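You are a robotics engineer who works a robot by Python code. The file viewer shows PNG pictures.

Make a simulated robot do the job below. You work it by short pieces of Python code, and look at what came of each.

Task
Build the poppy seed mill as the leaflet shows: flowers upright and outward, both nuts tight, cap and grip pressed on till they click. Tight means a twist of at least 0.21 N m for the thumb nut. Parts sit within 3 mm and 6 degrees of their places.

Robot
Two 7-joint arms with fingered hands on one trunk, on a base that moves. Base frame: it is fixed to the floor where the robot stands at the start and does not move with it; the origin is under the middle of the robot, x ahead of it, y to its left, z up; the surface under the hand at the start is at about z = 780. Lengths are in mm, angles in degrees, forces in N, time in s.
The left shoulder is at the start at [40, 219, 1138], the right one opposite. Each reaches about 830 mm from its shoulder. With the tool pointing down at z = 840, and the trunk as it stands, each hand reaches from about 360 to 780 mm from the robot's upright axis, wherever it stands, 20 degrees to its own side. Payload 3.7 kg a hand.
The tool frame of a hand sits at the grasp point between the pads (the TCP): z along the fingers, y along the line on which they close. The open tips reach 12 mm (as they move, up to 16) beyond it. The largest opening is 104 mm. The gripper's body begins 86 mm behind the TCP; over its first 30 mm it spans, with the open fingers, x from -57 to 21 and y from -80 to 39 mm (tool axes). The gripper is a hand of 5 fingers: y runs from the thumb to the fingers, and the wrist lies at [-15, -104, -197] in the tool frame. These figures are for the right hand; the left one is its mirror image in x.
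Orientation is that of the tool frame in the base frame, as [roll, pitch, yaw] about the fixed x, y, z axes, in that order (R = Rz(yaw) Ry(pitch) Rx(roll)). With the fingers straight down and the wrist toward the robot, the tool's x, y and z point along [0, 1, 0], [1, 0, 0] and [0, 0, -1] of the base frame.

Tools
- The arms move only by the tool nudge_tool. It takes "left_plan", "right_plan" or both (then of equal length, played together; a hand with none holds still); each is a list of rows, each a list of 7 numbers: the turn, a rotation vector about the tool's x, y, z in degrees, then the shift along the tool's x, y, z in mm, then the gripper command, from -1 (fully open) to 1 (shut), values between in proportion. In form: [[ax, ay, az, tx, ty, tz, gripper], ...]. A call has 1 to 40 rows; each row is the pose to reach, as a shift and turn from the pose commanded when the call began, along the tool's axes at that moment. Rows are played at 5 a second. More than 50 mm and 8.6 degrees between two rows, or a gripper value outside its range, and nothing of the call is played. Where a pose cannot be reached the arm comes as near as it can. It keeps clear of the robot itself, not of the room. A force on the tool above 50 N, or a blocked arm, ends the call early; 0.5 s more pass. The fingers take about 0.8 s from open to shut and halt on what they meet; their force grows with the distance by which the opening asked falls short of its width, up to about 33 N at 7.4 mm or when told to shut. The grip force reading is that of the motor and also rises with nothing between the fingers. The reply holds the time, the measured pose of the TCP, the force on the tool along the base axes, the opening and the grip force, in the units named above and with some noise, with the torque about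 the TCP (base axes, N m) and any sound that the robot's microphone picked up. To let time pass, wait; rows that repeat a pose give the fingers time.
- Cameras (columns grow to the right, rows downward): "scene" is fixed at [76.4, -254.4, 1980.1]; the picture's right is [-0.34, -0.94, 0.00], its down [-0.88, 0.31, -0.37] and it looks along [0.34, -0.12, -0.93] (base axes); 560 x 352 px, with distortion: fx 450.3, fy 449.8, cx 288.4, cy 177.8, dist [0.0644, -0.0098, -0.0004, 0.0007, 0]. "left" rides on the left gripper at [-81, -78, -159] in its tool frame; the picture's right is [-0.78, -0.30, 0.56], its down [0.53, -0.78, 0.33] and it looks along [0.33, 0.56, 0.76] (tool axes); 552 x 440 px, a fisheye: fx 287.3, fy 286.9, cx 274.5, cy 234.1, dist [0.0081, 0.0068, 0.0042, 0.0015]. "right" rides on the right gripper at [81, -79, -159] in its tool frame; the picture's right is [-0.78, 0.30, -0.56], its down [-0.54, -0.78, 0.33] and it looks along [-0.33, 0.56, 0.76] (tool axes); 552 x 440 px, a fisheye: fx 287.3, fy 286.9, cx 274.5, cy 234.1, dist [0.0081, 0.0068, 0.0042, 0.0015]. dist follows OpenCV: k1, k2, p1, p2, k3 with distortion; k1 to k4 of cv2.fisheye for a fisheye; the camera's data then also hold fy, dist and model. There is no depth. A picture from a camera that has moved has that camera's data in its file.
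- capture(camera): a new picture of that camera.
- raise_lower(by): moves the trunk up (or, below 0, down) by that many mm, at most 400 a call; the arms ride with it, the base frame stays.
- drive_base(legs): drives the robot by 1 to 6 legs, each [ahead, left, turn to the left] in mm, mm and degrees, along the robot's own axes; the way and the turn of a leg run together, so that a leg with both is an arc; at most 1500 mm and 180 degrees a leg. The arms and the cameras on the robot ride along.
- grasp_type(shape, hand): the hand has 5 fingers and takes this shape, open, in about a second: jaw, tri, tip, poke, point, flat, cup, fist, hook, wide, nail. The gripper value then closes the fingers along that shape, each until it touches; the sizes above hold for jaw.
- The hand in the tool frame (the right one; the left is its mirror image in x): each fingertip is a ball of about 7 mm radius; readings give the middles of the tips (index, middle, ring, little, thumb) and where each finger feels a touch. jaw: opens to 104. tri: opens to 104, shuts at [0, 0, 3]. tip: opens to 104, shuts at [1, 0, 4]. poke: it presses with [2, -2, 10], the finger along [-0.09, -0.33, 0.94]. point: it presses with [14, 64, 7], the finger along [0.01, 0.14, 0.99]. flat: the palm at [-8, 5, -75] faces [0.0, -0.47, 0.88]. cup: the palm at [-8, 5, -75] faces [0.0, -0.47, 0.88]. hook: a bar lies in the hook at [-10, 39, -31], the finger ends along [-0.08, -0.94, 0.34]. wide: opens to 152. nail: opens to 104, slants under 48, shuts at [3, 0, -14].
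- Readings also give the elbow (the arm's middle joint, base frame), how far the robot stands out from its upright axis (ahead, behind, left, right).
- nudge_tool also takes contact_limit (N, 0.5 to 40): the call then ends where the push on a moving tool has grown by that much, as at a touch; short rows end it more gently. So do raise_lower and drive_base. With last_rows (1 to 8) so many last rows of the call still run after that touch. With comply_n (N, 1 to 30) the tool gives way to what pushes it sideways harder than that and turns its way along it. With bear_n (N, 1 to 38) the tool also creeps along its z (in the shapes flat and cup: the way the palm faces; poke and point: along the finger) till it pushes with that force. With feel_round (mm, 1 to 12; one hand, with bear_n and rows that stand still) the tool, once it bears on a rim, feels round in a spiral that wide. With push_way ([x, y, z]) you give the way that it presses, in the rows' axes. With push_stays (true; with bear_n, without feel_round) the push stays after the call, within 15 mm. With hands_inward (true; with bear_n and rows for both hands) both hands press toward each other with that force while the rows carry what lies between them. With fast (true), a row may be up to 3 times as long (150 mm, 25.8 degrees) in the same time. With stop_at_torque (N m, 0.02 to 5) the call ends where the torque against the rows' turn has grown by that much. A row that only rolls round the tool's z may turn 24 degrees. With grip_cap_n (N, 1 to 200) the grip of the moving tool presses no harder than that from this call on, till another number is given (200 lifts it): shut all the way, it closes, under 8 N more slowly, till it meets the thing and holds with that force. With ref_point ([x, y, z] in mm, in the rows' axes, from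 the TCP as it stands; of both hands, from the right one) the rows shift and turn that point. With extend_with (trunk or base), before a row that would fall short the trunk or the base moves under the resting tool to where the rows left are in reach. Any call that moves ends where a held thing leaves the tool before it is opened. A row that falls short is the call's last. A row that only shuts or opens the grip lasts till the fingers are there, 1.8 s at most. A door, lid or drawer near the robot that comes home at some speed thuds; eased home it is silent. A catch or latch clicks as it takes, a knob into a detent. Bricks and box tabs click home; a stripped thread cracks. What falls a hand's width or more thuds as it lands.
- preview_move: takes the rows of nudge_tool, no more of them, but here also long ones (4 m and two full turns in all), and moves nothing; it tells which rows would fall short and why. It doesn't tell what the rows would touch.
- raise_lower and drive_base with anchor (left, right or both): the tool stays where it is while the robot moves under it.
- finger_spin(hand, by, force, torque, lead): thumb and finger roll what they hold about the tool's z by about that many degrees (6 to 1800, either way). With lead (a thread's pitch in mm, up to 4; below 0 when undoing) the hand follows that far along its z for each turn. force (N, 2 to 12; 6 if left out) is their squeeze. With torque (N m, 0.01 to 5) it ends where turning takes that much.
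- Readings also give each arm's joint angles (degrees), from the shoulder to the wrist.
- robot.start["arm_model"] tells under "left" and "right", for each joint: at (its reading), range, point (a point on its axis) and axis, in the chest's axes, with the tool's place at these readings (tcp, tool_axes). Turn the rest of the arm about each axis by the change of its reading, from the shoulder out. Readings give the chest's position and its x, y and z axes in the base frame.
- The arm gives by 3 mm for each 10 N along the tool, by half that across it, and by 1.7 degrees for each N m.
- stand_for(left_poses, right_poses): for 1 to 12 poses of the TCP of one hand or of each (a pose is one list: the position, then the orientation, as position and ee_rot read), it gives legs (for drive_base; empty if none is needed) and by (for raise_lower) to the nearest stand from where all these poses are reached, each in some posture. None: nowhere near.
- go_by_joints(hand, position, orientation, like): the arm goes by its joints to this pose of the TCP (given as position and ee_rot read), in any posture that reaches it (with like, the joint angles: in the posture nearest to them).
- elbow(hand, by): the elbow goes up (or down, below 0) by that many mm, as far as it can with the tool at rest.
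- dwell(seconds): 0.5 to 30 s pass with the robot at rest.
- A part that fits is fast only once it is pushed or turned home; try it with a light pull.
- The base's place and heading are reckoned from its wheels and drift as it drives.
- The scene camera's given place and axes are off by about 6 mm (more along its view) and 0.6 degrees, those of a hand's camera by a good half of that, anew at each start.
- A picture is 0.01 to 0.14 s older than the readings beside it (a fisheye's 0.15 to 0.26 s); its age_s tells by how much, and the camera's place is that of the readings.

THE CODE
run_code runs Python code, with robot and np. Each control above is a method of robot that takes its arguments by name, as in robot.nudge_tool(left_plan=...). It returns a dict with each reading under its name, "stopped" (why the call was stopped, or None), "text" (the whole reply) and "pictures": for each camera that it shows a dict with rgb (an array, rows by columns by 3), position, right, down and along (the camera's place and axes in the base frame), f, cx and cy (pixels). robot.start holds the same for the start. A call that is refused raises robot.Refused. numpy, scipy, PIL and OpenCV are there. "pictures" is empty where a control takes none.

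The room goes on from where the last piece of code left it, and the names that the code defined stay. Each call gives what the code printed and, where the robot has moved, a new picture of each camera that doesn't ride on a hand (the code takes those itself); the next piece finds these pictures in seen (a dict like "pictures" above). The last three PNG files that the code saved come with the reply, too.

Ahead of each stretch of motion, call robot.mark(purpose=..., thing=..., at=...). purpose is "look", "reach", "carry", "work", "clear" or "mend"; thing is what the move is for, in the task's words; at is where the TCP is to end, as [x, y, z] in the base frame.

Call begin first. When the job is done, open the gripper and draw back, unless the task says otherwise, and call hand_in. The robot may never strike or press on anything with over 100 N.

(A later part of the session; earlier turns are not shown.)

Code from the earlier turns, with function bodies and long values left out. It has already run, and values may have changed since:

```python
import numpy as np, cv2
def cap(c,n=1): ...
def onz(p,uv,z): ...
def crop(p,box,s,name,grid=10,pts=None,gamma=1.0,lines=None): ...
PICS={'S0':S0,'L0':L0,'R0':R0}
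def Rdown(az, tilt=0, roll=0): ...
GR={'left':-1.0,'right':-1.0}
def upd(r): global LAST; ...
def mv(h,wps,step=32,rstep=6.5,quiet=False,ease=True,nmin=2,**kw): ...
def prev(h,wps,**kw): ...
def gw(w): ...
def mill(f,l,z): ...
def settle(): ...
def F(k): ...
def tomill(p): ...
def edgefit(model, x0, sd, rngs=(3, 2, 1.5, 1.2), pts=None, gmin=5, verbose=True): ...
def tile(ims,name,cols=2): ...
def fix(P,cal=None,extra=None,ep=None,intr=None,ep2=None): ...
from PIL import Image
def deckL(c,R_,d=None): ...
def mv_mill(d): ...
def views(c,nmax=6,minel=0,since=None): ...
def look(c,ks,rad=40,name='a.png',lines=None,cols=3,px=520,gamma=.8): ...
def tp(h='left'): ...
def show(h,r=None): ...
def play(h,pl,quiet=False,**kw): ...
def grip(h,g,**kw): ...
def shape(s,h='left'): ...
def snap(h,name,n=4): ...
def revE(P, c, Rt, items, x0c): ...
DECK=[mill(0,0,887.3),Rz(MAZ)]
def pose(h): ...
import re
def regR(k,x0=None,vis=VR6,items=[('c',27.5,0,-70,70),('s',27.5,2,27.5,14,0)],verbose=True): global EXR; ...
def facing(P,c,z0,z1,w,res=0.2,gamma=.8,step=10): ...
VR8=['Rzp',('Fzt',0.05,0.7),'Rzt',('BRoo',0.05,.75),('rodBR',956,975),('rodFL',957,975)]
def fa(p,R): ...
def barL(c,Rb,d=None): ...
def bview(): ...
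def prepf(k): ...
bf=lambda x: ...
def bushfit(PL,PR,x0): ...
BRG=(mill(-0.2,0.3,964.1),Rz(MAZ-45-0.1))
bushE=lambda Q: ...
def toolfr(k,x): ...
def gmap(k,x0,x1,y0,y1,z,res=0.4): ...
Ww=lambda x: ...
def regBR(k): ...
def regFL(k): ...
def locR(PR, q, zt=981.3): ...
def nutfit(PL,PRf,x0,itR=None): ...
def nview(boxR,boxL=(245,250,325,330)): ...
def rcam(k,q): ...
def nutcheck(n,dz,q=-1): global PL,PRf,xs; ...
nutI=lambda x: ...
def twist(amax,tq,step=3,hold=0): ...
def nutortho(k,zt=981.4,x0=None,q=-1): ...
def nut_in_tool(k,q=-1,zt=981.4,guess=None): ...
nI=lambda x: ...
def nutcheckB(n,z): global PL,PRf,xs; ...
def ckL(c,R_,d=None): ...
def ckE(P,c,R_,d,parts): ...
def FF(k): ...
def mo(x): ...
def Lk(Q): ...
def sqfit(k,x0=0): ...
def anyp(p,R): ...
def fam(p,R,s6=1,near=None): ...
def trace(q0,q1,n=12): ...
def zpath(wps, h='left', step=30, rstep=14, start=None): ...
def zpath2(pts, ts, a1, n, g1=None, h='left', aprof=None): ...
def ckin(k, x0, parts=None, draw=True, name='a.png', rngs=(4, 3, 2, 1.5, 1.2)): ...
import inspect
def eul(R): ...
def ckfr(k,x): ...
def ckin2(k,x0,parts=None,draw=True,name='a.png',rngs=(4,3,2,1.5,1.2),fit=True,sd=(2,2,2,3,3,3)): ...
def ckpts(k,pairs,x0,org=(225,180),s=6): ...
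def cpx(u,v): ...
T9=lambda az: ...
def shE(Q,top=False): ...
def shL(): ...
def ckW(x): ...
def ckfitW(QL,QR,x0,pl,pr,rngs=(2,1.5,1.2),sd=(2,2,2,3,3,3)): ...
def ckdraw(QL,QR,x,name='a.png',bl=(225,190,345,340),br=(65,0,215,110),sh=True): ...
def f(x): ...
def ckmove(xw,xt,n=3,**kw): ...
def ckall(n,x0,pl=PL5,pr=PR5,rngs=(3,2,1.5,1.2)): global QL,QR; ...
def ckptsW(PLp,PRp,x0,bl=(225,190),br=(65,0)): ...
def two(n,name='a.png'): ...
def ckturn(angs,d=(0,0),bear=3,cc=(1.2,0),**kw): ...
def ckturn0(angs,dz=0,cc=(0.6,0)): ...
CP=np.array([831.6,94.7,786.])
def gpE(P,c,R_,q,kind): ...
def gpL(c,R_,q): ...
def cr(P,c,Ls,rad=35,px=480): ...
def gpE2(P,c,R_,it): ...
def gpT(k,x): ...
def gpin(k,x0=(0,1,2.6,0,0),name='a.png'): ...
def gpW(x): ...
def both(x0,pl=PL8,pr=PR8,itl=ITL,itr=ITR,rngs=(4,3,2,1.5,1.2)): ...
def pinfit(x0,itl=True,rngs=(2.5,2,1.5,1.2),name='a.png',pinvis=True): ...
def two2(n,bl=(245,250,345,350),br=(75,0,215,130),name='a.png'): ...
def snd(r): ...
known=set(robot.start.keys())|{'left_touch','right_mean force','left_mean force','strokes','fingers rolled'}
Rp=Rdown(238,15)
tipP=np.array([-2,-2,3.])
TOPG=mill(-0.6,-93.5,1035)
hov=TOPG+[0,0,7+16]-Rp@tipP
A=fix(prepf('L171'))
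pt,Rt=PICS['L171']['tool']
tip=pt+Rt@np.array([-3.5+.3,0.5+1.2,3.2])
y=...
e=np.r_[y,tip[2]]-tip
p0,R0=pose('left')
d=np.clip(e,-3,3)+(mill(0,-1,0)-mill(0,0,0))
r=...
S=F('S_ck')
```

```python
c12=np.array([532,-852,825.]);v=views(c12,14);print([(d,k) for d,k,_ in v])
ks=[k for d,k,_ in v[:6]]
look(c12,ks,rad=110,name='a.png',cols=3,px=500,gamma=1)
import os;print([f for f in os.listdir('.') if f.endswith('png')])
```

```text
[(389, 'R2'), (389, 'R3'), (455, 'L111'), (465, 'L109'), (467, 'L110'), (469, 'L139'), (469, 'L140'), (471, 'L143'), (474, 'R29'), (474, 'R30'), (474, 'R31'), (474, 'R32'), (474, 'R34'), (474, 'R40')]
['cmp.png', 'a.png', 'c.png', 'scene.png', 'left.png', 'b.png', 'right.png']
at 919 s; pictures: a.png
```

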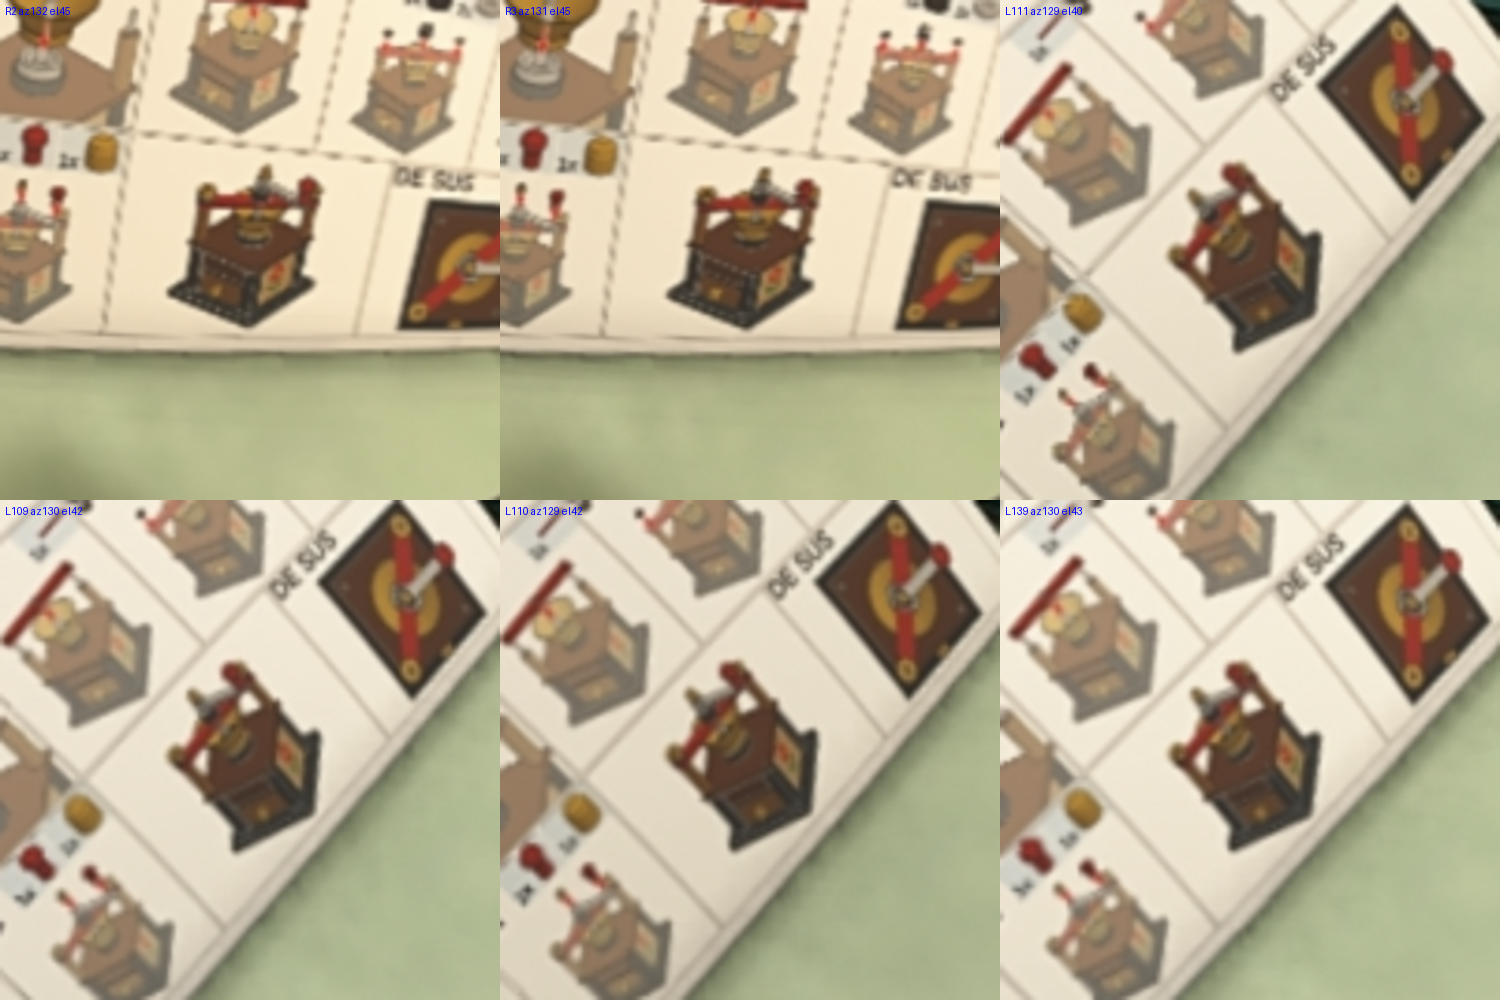

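```python
p0,R0=pose('left');print(p0-tp('left')[0])
d=mill(-1.5,0,0)-mill(0,0,0)
r=play('left',[(p0+d*z/8-[0,0,z],R0,GR['left']) for z in (2,4,6,8,8,8)]);snd(r)
snap('right','R173',n=1);snap('left','L173',n=1);print(LAST['left_fingertips']);two2(173,bl=(235,240,345,350))
```

```text
[-0.19 -1.58  0.6 ]
t 925.1 stop  | left [ 355.  -552.6 1036.9] mill [  3.7 -94.1] F [1.14, 1.49, 23.46] T [-0.08, 0.2, -0.02] w 0.0 gf 0.1
    left_touch : [[-2.1, 5.7, 10.2], None, None, None, None]
[]
[[-1.5, 4.6, 4.0], [8.8, -4.0, -47.3], [25.1, -6.8, -56.0], [36.8, -8.5, -61.8], [-6.0, -3.3, -40.9]]
at 927 s; pictures: scene, a.png
```

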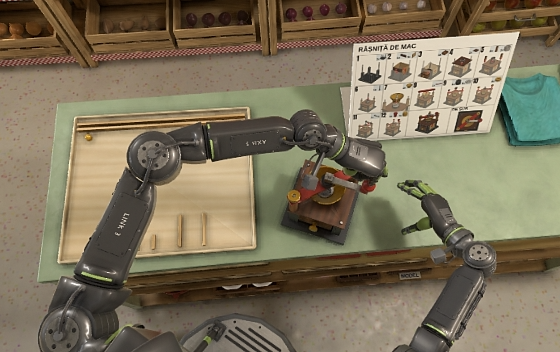

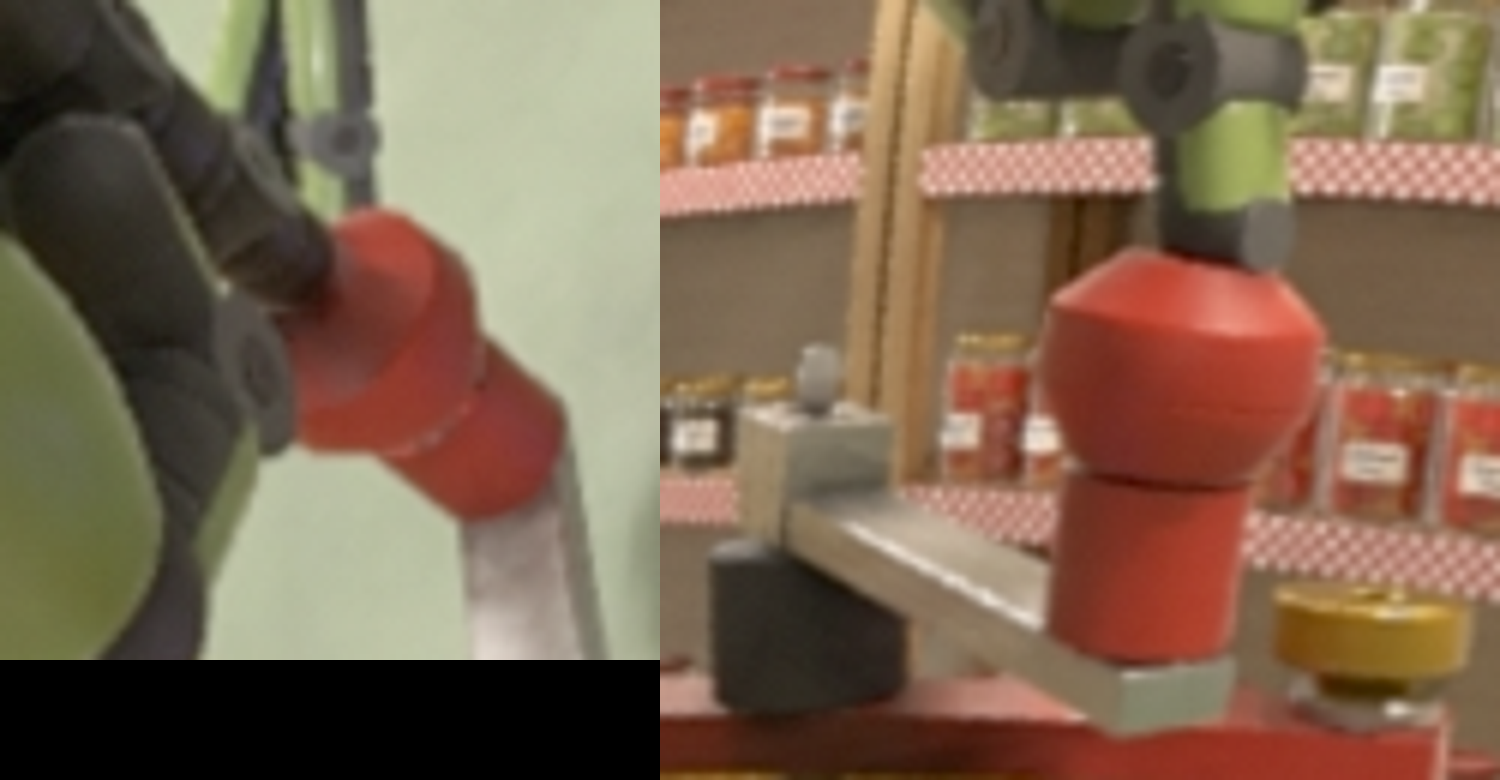

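```python
p0,R0=pose('left')
robot.mark(purpose='clear',thing='grip',at=[float(v) for v in p0+[0,0,36]])
d=mill(-3,3,0)-mill(0,0,0)
r=play('left',[(p0+d*min(1,z/20)+[0,0,z],R0,GR['left']) for z in (4,9,14,19,26,36)]);snd(r)
settle();snap('right','R174');snap('left','L174');two2(174,bl=(235,240,385,420),br=(40,0,215,140))
QR=regR('R174',vis=VR8[:4]);crop(QR,(0,0,240,350),4,'b.png',grid=0,gamma=.8,lines=barL(*BRG)+deckL(*DECK)+shL()[3:6])
```

```text
t 928.9 stop  | left [ 351.9 -547.2 1056.2] mill [ -2.1 -91.8] F [-0.4, -0.7, -0.8] T [0.0, 0.0, 0.0] w 0.0 gf 0.1
[]
x [-5.32  0.46  3.02  0.04  0.37 -0.23] sd [0.54 0.48 0.42 0.09 0.1  0.08]
  edge res ['0.4/0.2/12', '0.3/0.7/12', '-0.1/0.1/12', '-0.3/0.3/12', '0.1/0.4/14', '-0.2/0.7/14', '-0.5/0.4/12', '0.4/0.4/8', '0.0/0.1/8']
at 929 s; pictures: scene, a.png, b.png
```

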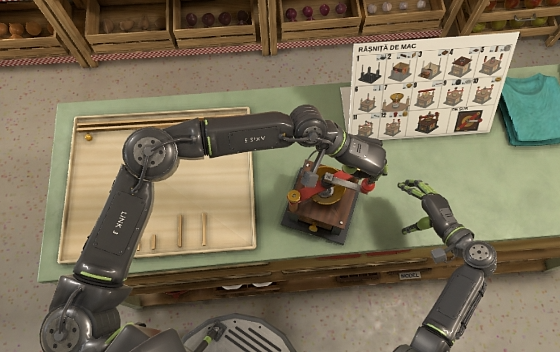

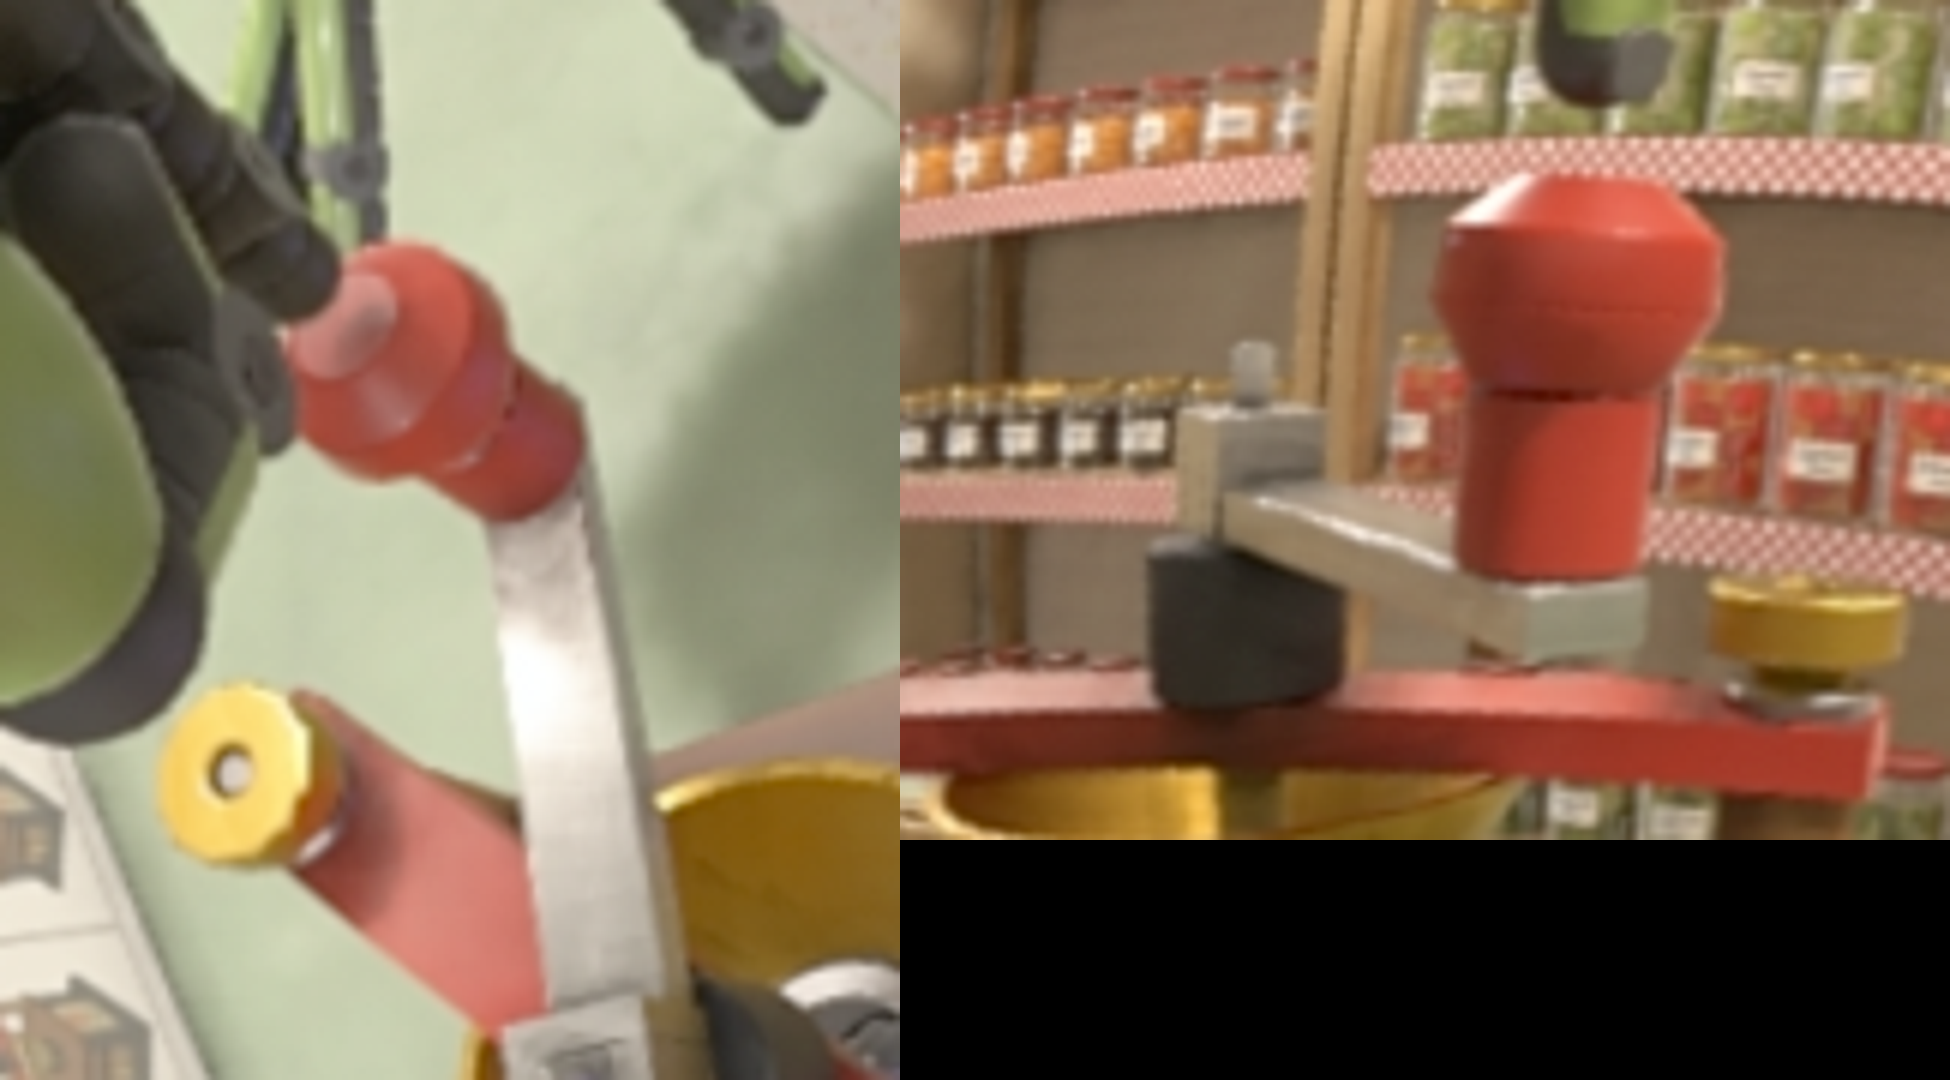

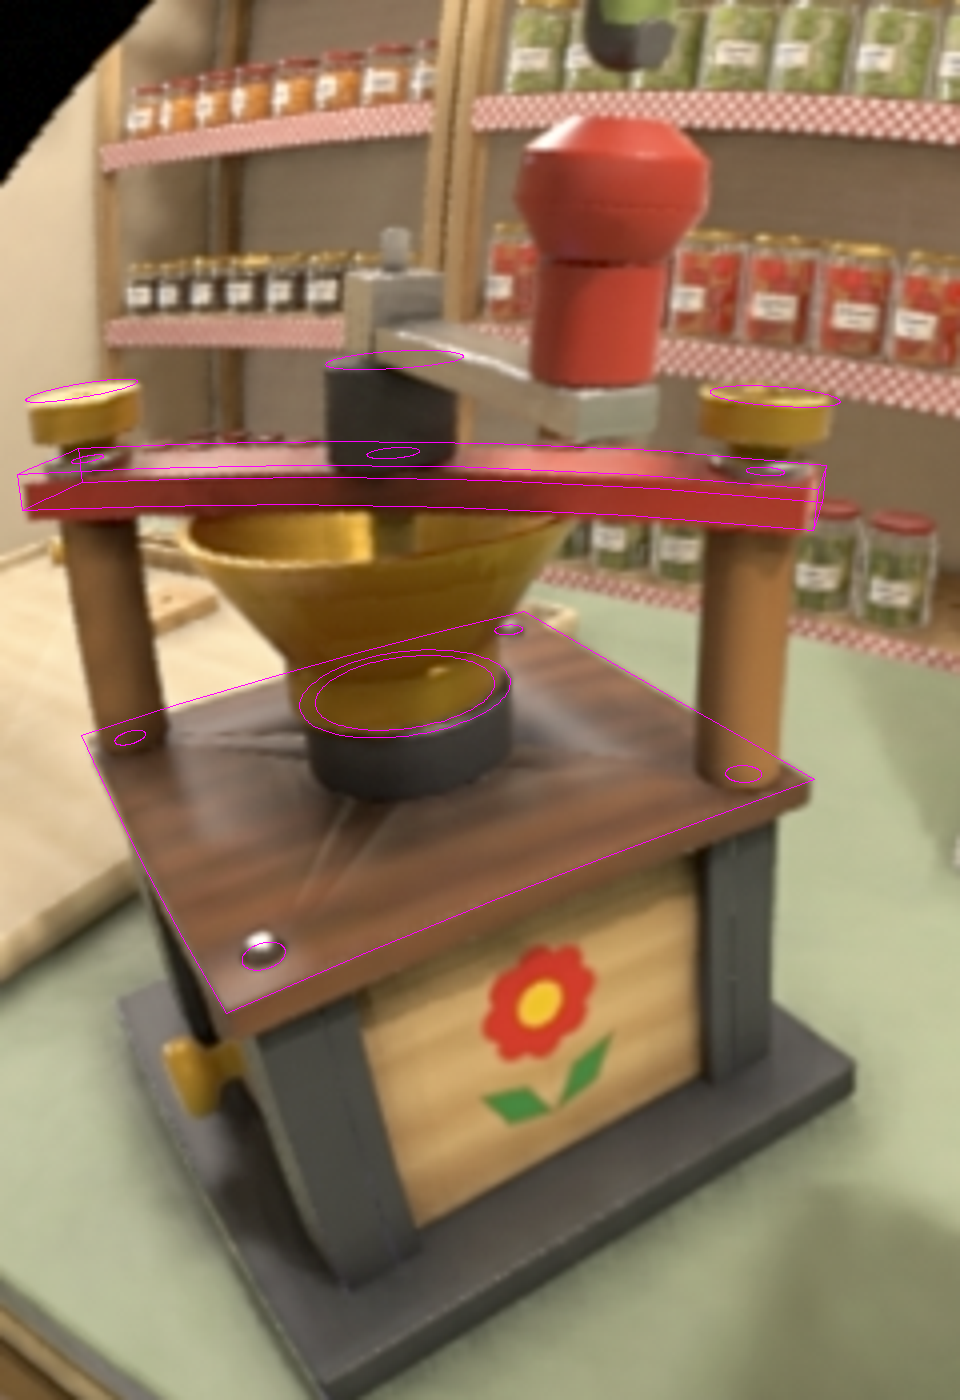

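```python
A=fix(prepf('L174'));pt,Rt=PICS['L174']['tool'];zt=pt[2]-20.6
y=edgefit(lambda y:revE(A,np.r_[y,zt],np.eye(3),[('c',7.5,0,-130,130,12),('c',15,-7.2,-110,110,14)],0),onz(A,(235+345/6-.5,240+322/6-.5),zt)[:2],[3,3]);print(tomill(np.r_[y,zt]))
robot.mark(purpose='work',thing='grip',at=[float(v) for v in mill(-1,-92,1027.5)])
shape('tri')
p0,R0=pose('left');pm=tp('left')[0];Rg=Rdown(239,-2)
tg=np.r_[y,zt-8.5]-Rg@np.array([.3,2.2,0])+(mill(0,.6,0)-mill(0,0,0));print(tomill(tg));d=tg-pm
mv('left',[(p0+d*[.7,.7,.35],Rdown(238.5,4),gw(70)),(p0+d,Rg,gw(43))],step=14,rstep=5)
settle();snap('left','L175');snap('right','R175');show('left');print(LAST['left_fingertips'])
xg=gpin('L175',x0=(0,1,3,0,0),name='b.png');two2(175)
```

```text
x [ 351.29 -552.6 ] sd [0.16 0.24]
  edge res ['0.3/0.9/12', '-0.3/0.5/13']
[   0.72  -96.36 1035.47]
[   0.17  -93.61 1027.05]
t 932.2 stop  | left [ 351.3 -551.4 1026.9] mill [ -0.  -95.5] F [0.4, -0.6, 0.1] T [-0.03, 0.0, 0.0] w 42.4 gf 0.1
t 932.7 stop  | left [ 351.2 -550.9 1026.7] mill [ -0.3 -95.1] F [0.28, 0.02, -0.26] T [-0.02, -0.01, 0.0] w 43.4 gf 0.1
[[-9.2, 29.0, 4.3], [9.5, 27.7, 4.3], [25.1, -6.8, -56.0], [36.3, -7.4, -62.2], [-0.4, -29.8, 2.6]]
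x [0.74 0.51 2.94 8.66 0.66] sd [0.42 0.4  0.63 0.65 0.7 ]
  edge res ['-0.2/0.9/9', '0.1/0.5/10', '0.4/0.5/8', '0.3/0.7/7', '-0.3/0.3/7']
at 933 s; pictures: scene, b.png, a.png
```

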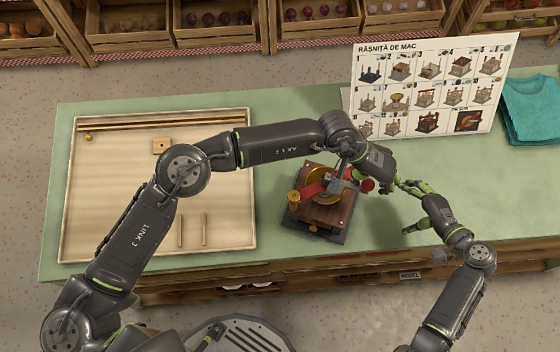

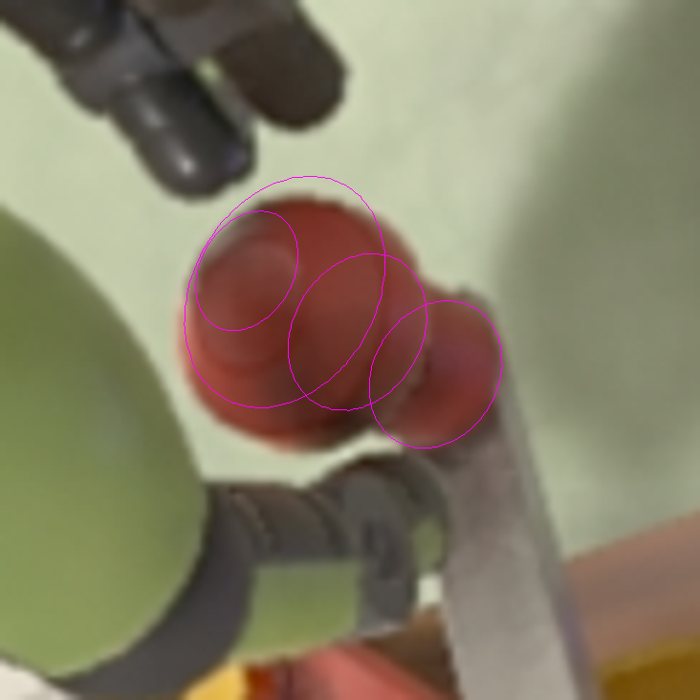

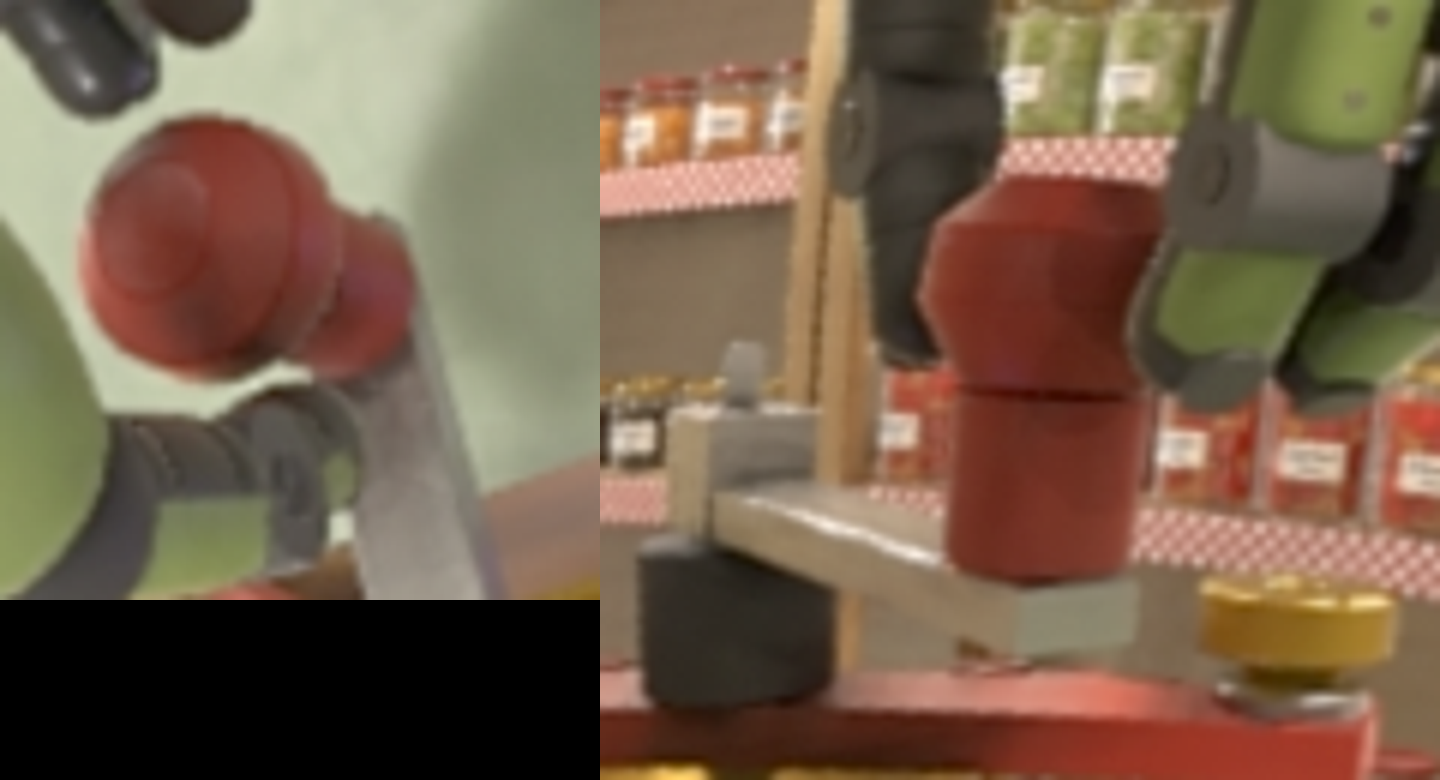

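```python
p0,R0=pose('left');d=R0@np.array([0,-3.3,0])
play('left',[(p0+d,R0,gw(40))],quiet=True);grip('left',1,grip_cap_n=9)
p0,R0=pose('left');e=mill(0,1,0)-mill(0,0,0)
r=play('left',[(p0+[0,0,z]+e*z*.33,R0,1) for z in (2,4,6,8,10,12)],contact_limit=4);snd(r)
settle();show('left');snap('left','L176');snap('right','R176');two2(176)
```

```text
t 935.2 stop  | left [ 353.4 -550.3 1026.6] mill [  1.  -93.2] F [0.02, -0.11, -0.31] T [-0.01, 0.02, 0.01] w 18.4 gf 9.4
    left_touch : [[-7.1, 5.5, 0.5], [8.3, 5.6, 1.2], None, None, [-0.5, -20.3, -4.5]]
t 937.3 stop  | left [ 353.6 -546.9 1039. ] mill [ -0.9 -90.5] F [0.6, 0.8, -1.8] T [-0.08, 0.04, -0.02] w 17.0 gf 8.8
    left_touch : [[-5.7, 5.6, 2.1], [6.5, 5.5, 2.0], None, None, [-0.4, -20.1, -3.7]]
[]
t 937.8 stop  | left [ 353.9 -547.  1039. ] mill [ -0.6 -90.3] F [0.85, 0.13, -2.74] T [-0.08, 0.07, -0.02] w 17.0 gf 9.2
    left_touch : [[-6.1, 5.8, 2.4], [6.8, 6.0, 1.8], None, None, [-0.2, -19.8, -4.0]]
at 938 s; pictures: scene, a.png
```

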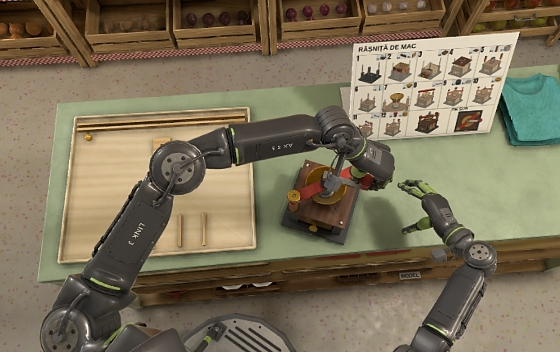

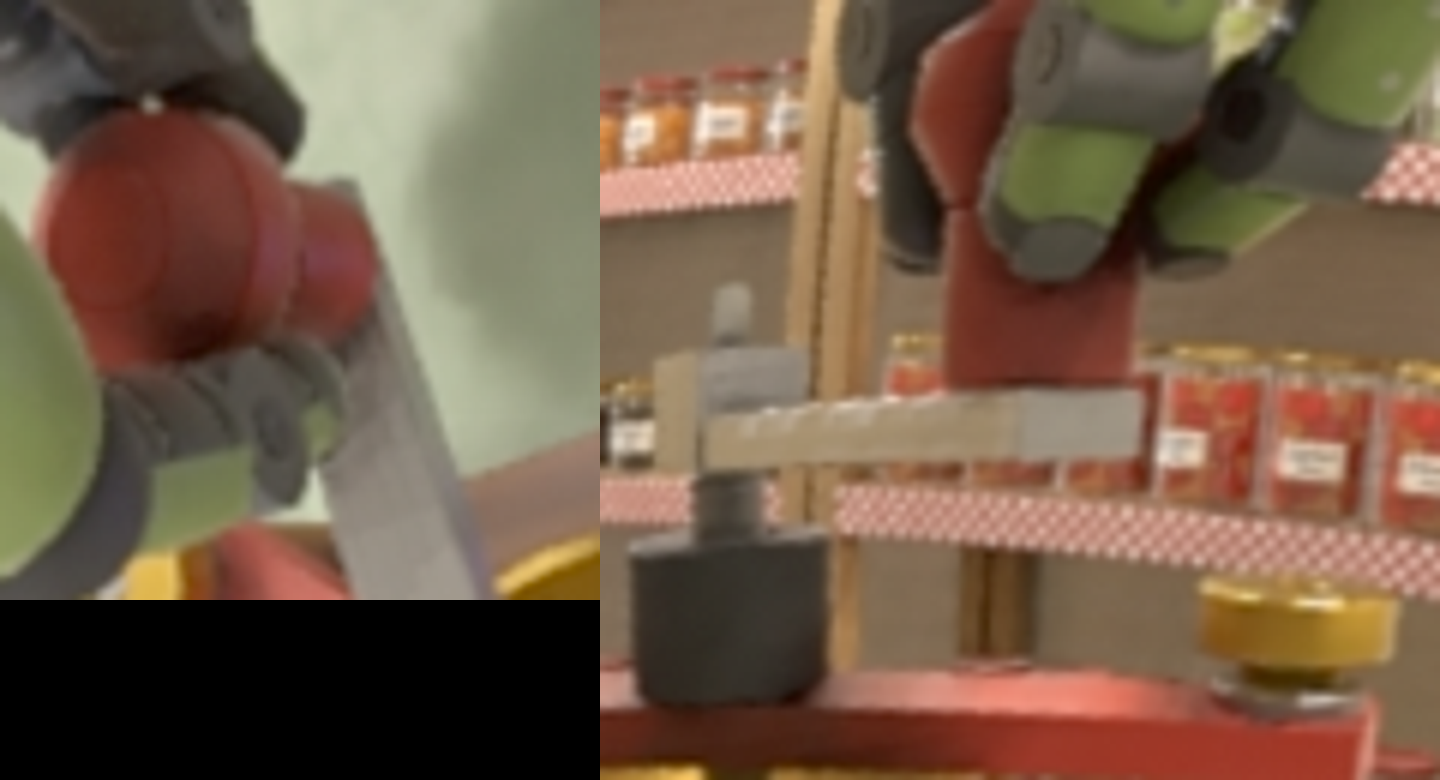

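```python
p0,R0=pose('left');e=mill(0,1,0)-mill(0,0,0)
robot.mark(purpose='work',thing='grip',at=[float(v) for v in p0-[0,0,21]])
r=play('left',[(p0-[0,0,z]-e*z*.16,R0,1) for z in (2.5,5,7.5,10,12.5,15,17,19,21,23)],contact_limit=5);snd(r)
settle();show('left');snap('left','L177');snap('right','R177');two2(177);print(LAST['left_fingertips'])
```

```text
t 940.4 stop stopped in row 10 (left hand): the force on the tool changed by as muc | left [ 352.4 -550.7 1019.5] mill [  0.4 -94.2] F [-0.9, -0.7, -0.3] T [-0.09, 0.04, 0.01] w 13.5 gf 8.6
    left_touch : [[-6.1, 5.8, 1.2], [8.3, 6.3, 3.2], None, None, [0.0, -18.2, -6.2]]
[]
t 940.9 stop  | left [ 352.5 -548.4 1020.4] mill [ -0.9 -92.3] F [-0.16, -0.95, -0.93] T [-0.07, 0.05, -0.02] w 13.5 gf 8.9
    left_touch : [[-6.5, 4.8, 0.8], [8.2, 5.4, 3.4], None, None, [-0.2, -18.3, -6.8]]
[[-9.3, 7.5, 3.7], [9.0, 10.3, 4.1], [25.4, -4.0, -65.3], [36.1, -5.7, -71.8], [-0.4, -20.4, 3.1]]
at 941 s; pictures: scene, a.png
```

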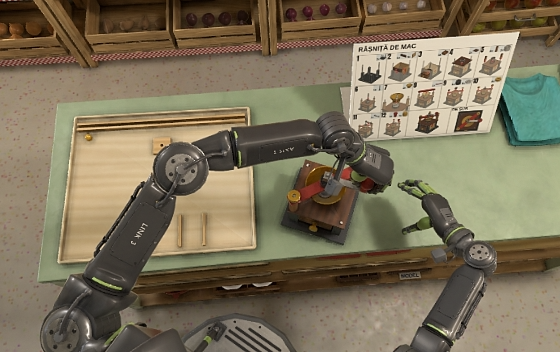

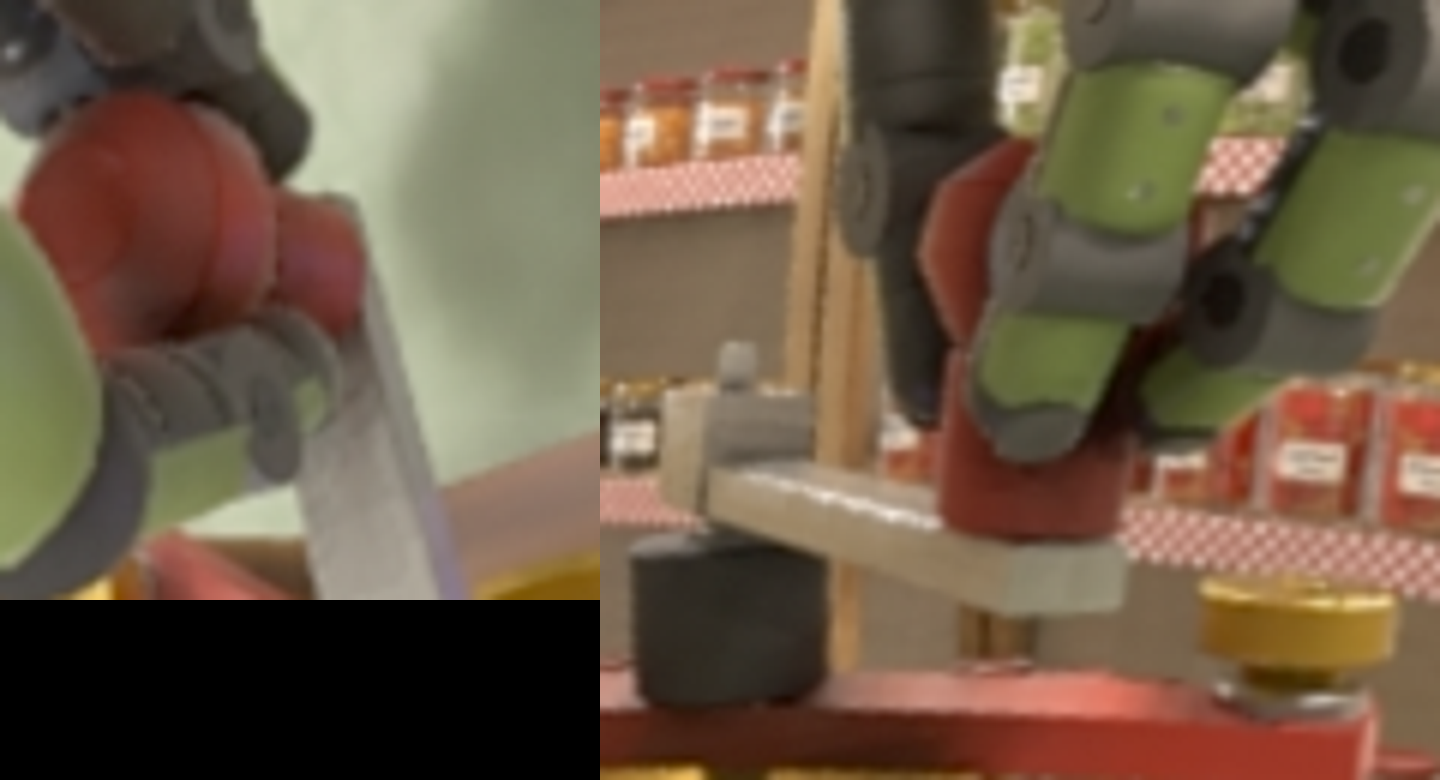

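```python
p0,R0=pose('left')
r=play('left',[(p0-[0,0,z]+mill(1,0,0)*0+ (mill(1,0,0)-mill(0,0,0))*z*.2,R0,1) for z in (1.2,2.4,3.6,4.8)],contact_limit=4);snd(r)
snap('right','R178a',n=1)
p0,R0=pose('left');d=R0@np.array([0,-2,0])
robot.mark(purpose='clear',thing='grip',at=[float(v) for v in p0+[0,0,45]])
play('left',[(p0,R0,gw(26)),(p0,R0,gw(38)),(p0+d,R0,gw(50)),(p0+d+[0,0,3],R0,gw(60))])
settle();snap('left','L178');snap('right','R178');two2(178)
crop(fix(PICS['R178a']),(75,0,215,130),6,'b.png',grid=0,gamma=.8)
```

```text
t 942.0 stop  | left [ 352.6 -549.5 1016.9] mill [ -0.1 -93.1] F [-1.8, -3.1, 2.0] T [-0.07, 0.02, -0.04] w 13.5 gf 8.6
    left_touch : [[-6.3, 4.8, 1.4], [8.0, 5.4, 2.8], None, None, [0.2, -17.0, -5.8]]
[]
t 944.9 stop  | left [ 354.3 -546.6 1016.9] mill [ -0.6 -89.8] F [0.3, 0.5, -0.2] T [-0.01, 0.0, -0.03] w 58.3 gf 0.0
at 945 s; pictures: scene, a.png, b.png
```

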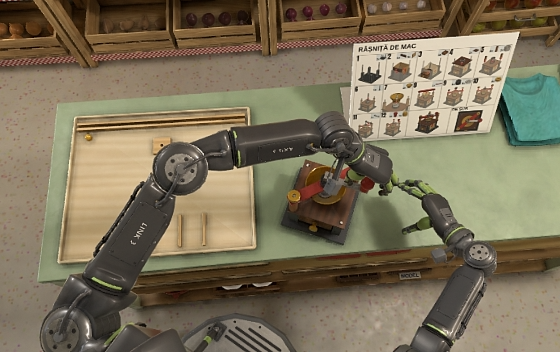

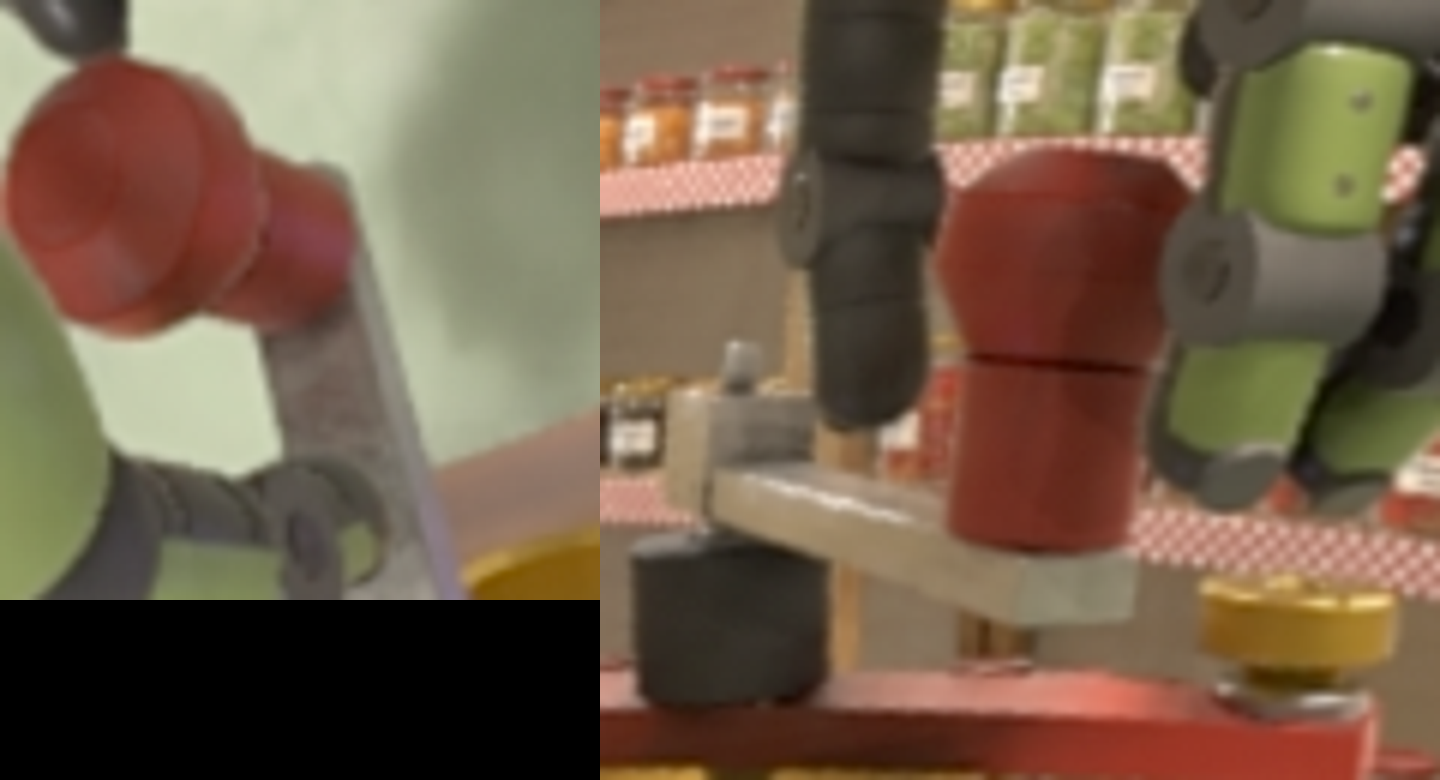

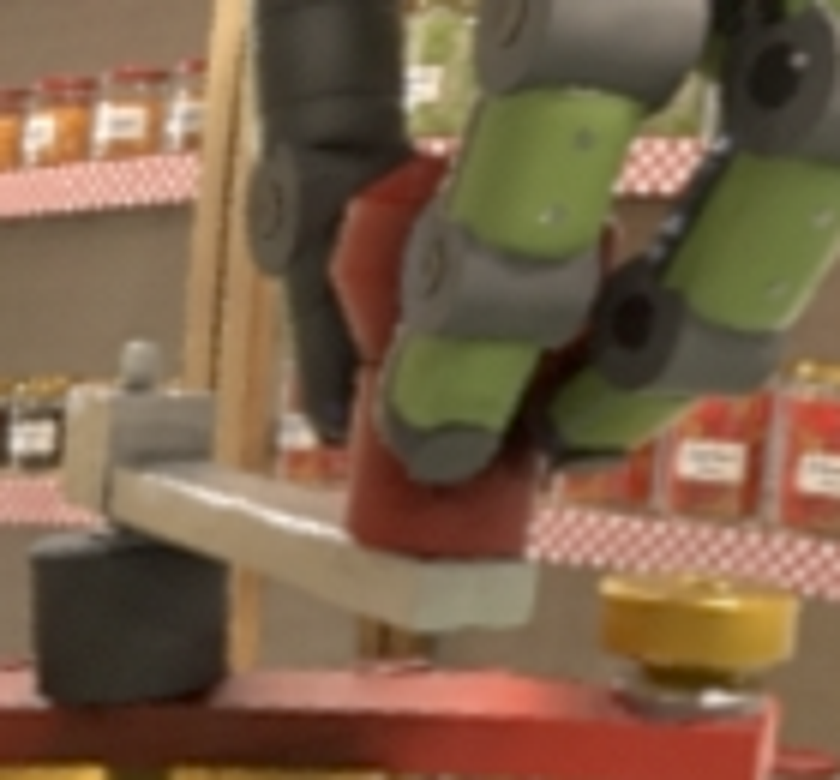

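```python
ims=[gmap(k,780,880,50,150,786.5,res=0.2) for k in('L28','L106','L47')]
tile(ims,'a.png',3)
ims=[facing(F(k),CP,780,815,18,res=0.08,step=5) for k in('L47','L106','L108')]
tile(ims,'b.png',3)
for az in (30,50,70,90,110): print(az,anyp(CP+[0,0,14],Rdown(az)))
for az in (30,10,-10,-30): print('mill',az,fa(mill(0,0,1035),Rdown(az)))
```

```text
30 [(13, [35, 23, 56, 66, 149, 69, -159]), (39, [74, 79, -108, 66, -123, 52, -87]), (46, [35, 23, 56, 66, -31, -69, 21]), (59, [52, 79, -79, 66, 52, -56, 90])]
50 [(35, [43, 22, 59, 58, 129, 70, -137]), (42, [67, 73, -96, 58, -122, 66, -76]), (45, [43, 22, 59, 58, -51, -70, 43]), (49, [67, 73, -96, 58, 58, -66, 104])]
70 [(41, [72, 23, 104, 43, 61, 55, -111]), (40, [71, 64, -101, 43, -113, 75, -67]), (41, [72, 23, 104, 43, -119, -55, 69]), (40, [71, 64, -101, 43, 67, -75, 113])]
90 None
110 None
mill 30 (9, [108, -13, -121, 41, -81, 106, -54])
mill 10 (18, [112, -5, -117, 60, -88, 96, -61])
mill -10 (26, [113, 3, -115, 73, -96, 87, -71])
mill -30 (34, [111, 11, -109, 82, -105, 80, -85])
at 945 s; pictures: a.png, b.png
```

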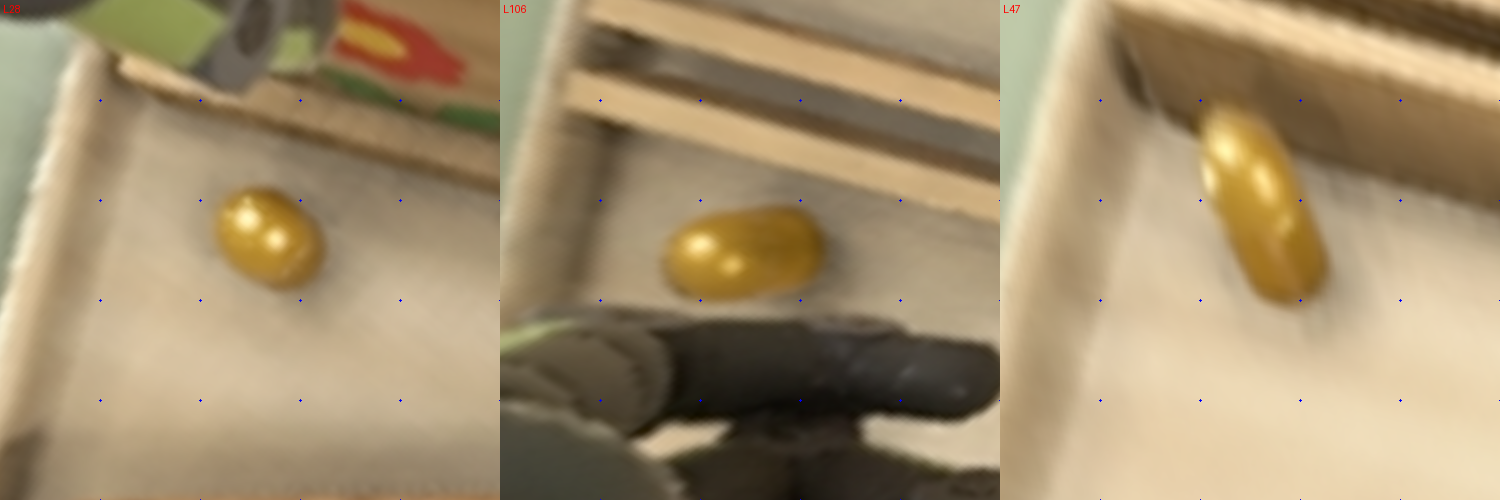

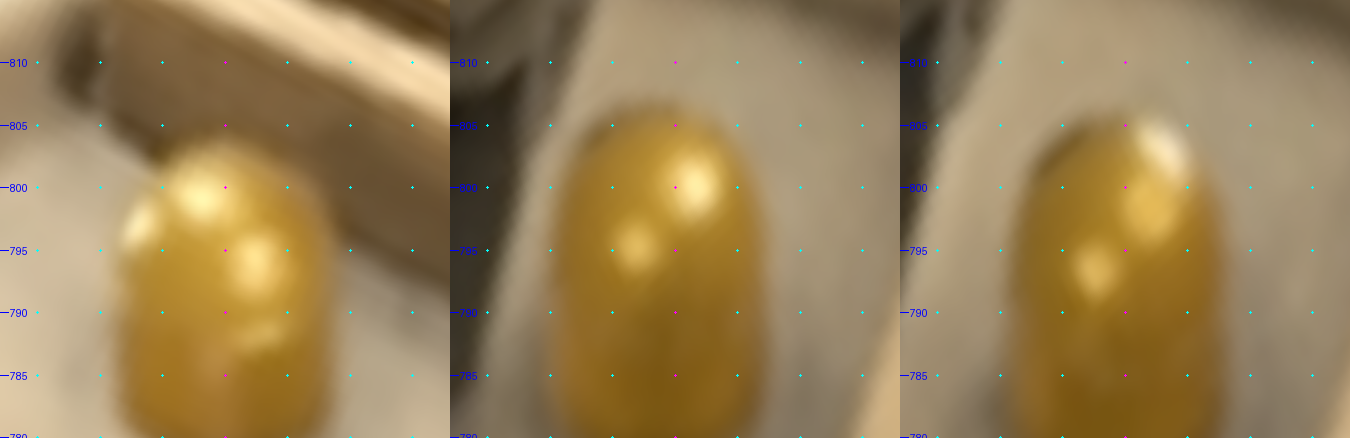

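```python
def odd(t): return [l for l in (t or '').split('\n') if l.split(':')[0] not in known and 'joints allow' not in l]
print({k:odd(P['r'].get('text')) for k,P in list(PICS.items())[-26:] if odd(P['r'].get('text'))})
_cap0=cap
def cap(c,n=1):
    acc=None
    for i in range(n):
        r=robot.capture(camera=c); p=r['pictures'][c]
        if re.search('sound|click|heard|thud|crack',r['text']): print('CAPTURE:',r['text'])
        acc=p['rgb'].astype(float) if acc is None else acc+p['rgb']
    p=dict(p); p['rgb']=np.clip(acc/n+0.5,0,255).astype(np.uint8); p['name']=c
    p['r']={k:v for k,v in r.items() if k not in('pictures',)}
    return p
p0,R0=pose('left')
WC=[(p0+[0,0,48],Rdown(238),gw(58)),([450,-390,1078],Rdown(205),gw(50)),([590,-170,1015],Rdown(140),gw(40)),([755,20,905],Rdown(85),gw(32)),(CP+[0,0,45],Rdown(70),gw(28))]
r=prev('left',WC)
```

```text
{'L166': ['taken'], 'L167': ['taken'], 'R167': ['taken'], 'L168': ['taken'], 'R168': ['taken'], 'R169': ['taken'], 'L169': ['taken'], 'R170': ['taken'], 'L170': ['taken'], 'R171': ['taken'], 'L171': ['taken'], 'R172': ['taken'], 'L172': ['taken'], 'R173': ['taken'], 'L173': ['taken'], 'R174': ['taken'], 'L174': ['taken'], 'L175': ['taken'], 'R175': ['taken'], 'L176': ['taken'], 'R176': ['taken'], 'L177': ['taken'], 'R177': ['taken'], 'R178a': ['taken'], 'L178': ['taken'], 'R178': ['taken']}
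36 every row is in reach
left fingertips at the last pose, as now bent (base frame): [[852.0, 126.0, 825.0], [835.0, 133.0, 825.0], [805.0, 97.0, 884.0], [793.0, 100.0, 891.0], [818.0, 59.0, 826.0]]
at 945 s; pictures: scene
```

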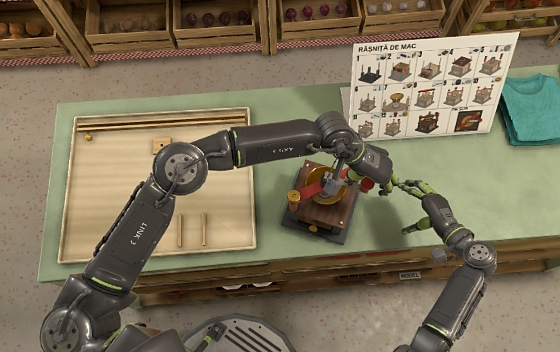

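```python
robot.mark(purpose='reach',thing='cap',at=[float(v) for v in CP+[0,0,45]])
r=mv('left',WC);snd(r)
settle();show('left');snap('left','L179');snap('right','R179');print(LAST['left_joint angles'],LAST['left_fingertips'])
Image.fromarray(PICS['L179']['rgb']).resize((1104,880)).save('a.png')
QR=regR('R179',vis=VR8[:4],verbose=False);crop(QR,(40,10,215,140),7,'b.png',grid=0,gamma=.8)
```

```text
t 953.7 stop  | left [832.2  94.9 828.8] mill [-14.7 710.1] F [0.3, 0.4, 0.5] T [0.01, 0.0, -0.03] w 28.0 gf 0.0
[]
t 954.2 stop  | left [832.3  95.  828.7] mill [-14.8 710.2] F [0.15, 0.05, -0.09] T [0.0, -0.02, -0.01] w 28.0 gf 0.0
[85.5, 66.0, -120.0, 48.8, -104.9, 75.2, -65.9] [[-9.2, 21.1, 4.2], [9.0, 21.3, 3.8], [25.4, -7.1, -55.2], [37.2, -7.6, -61.9], [-0.8, -21.8, 2.4]]
at 954 s; pictures: scene, a.png, b.png
```

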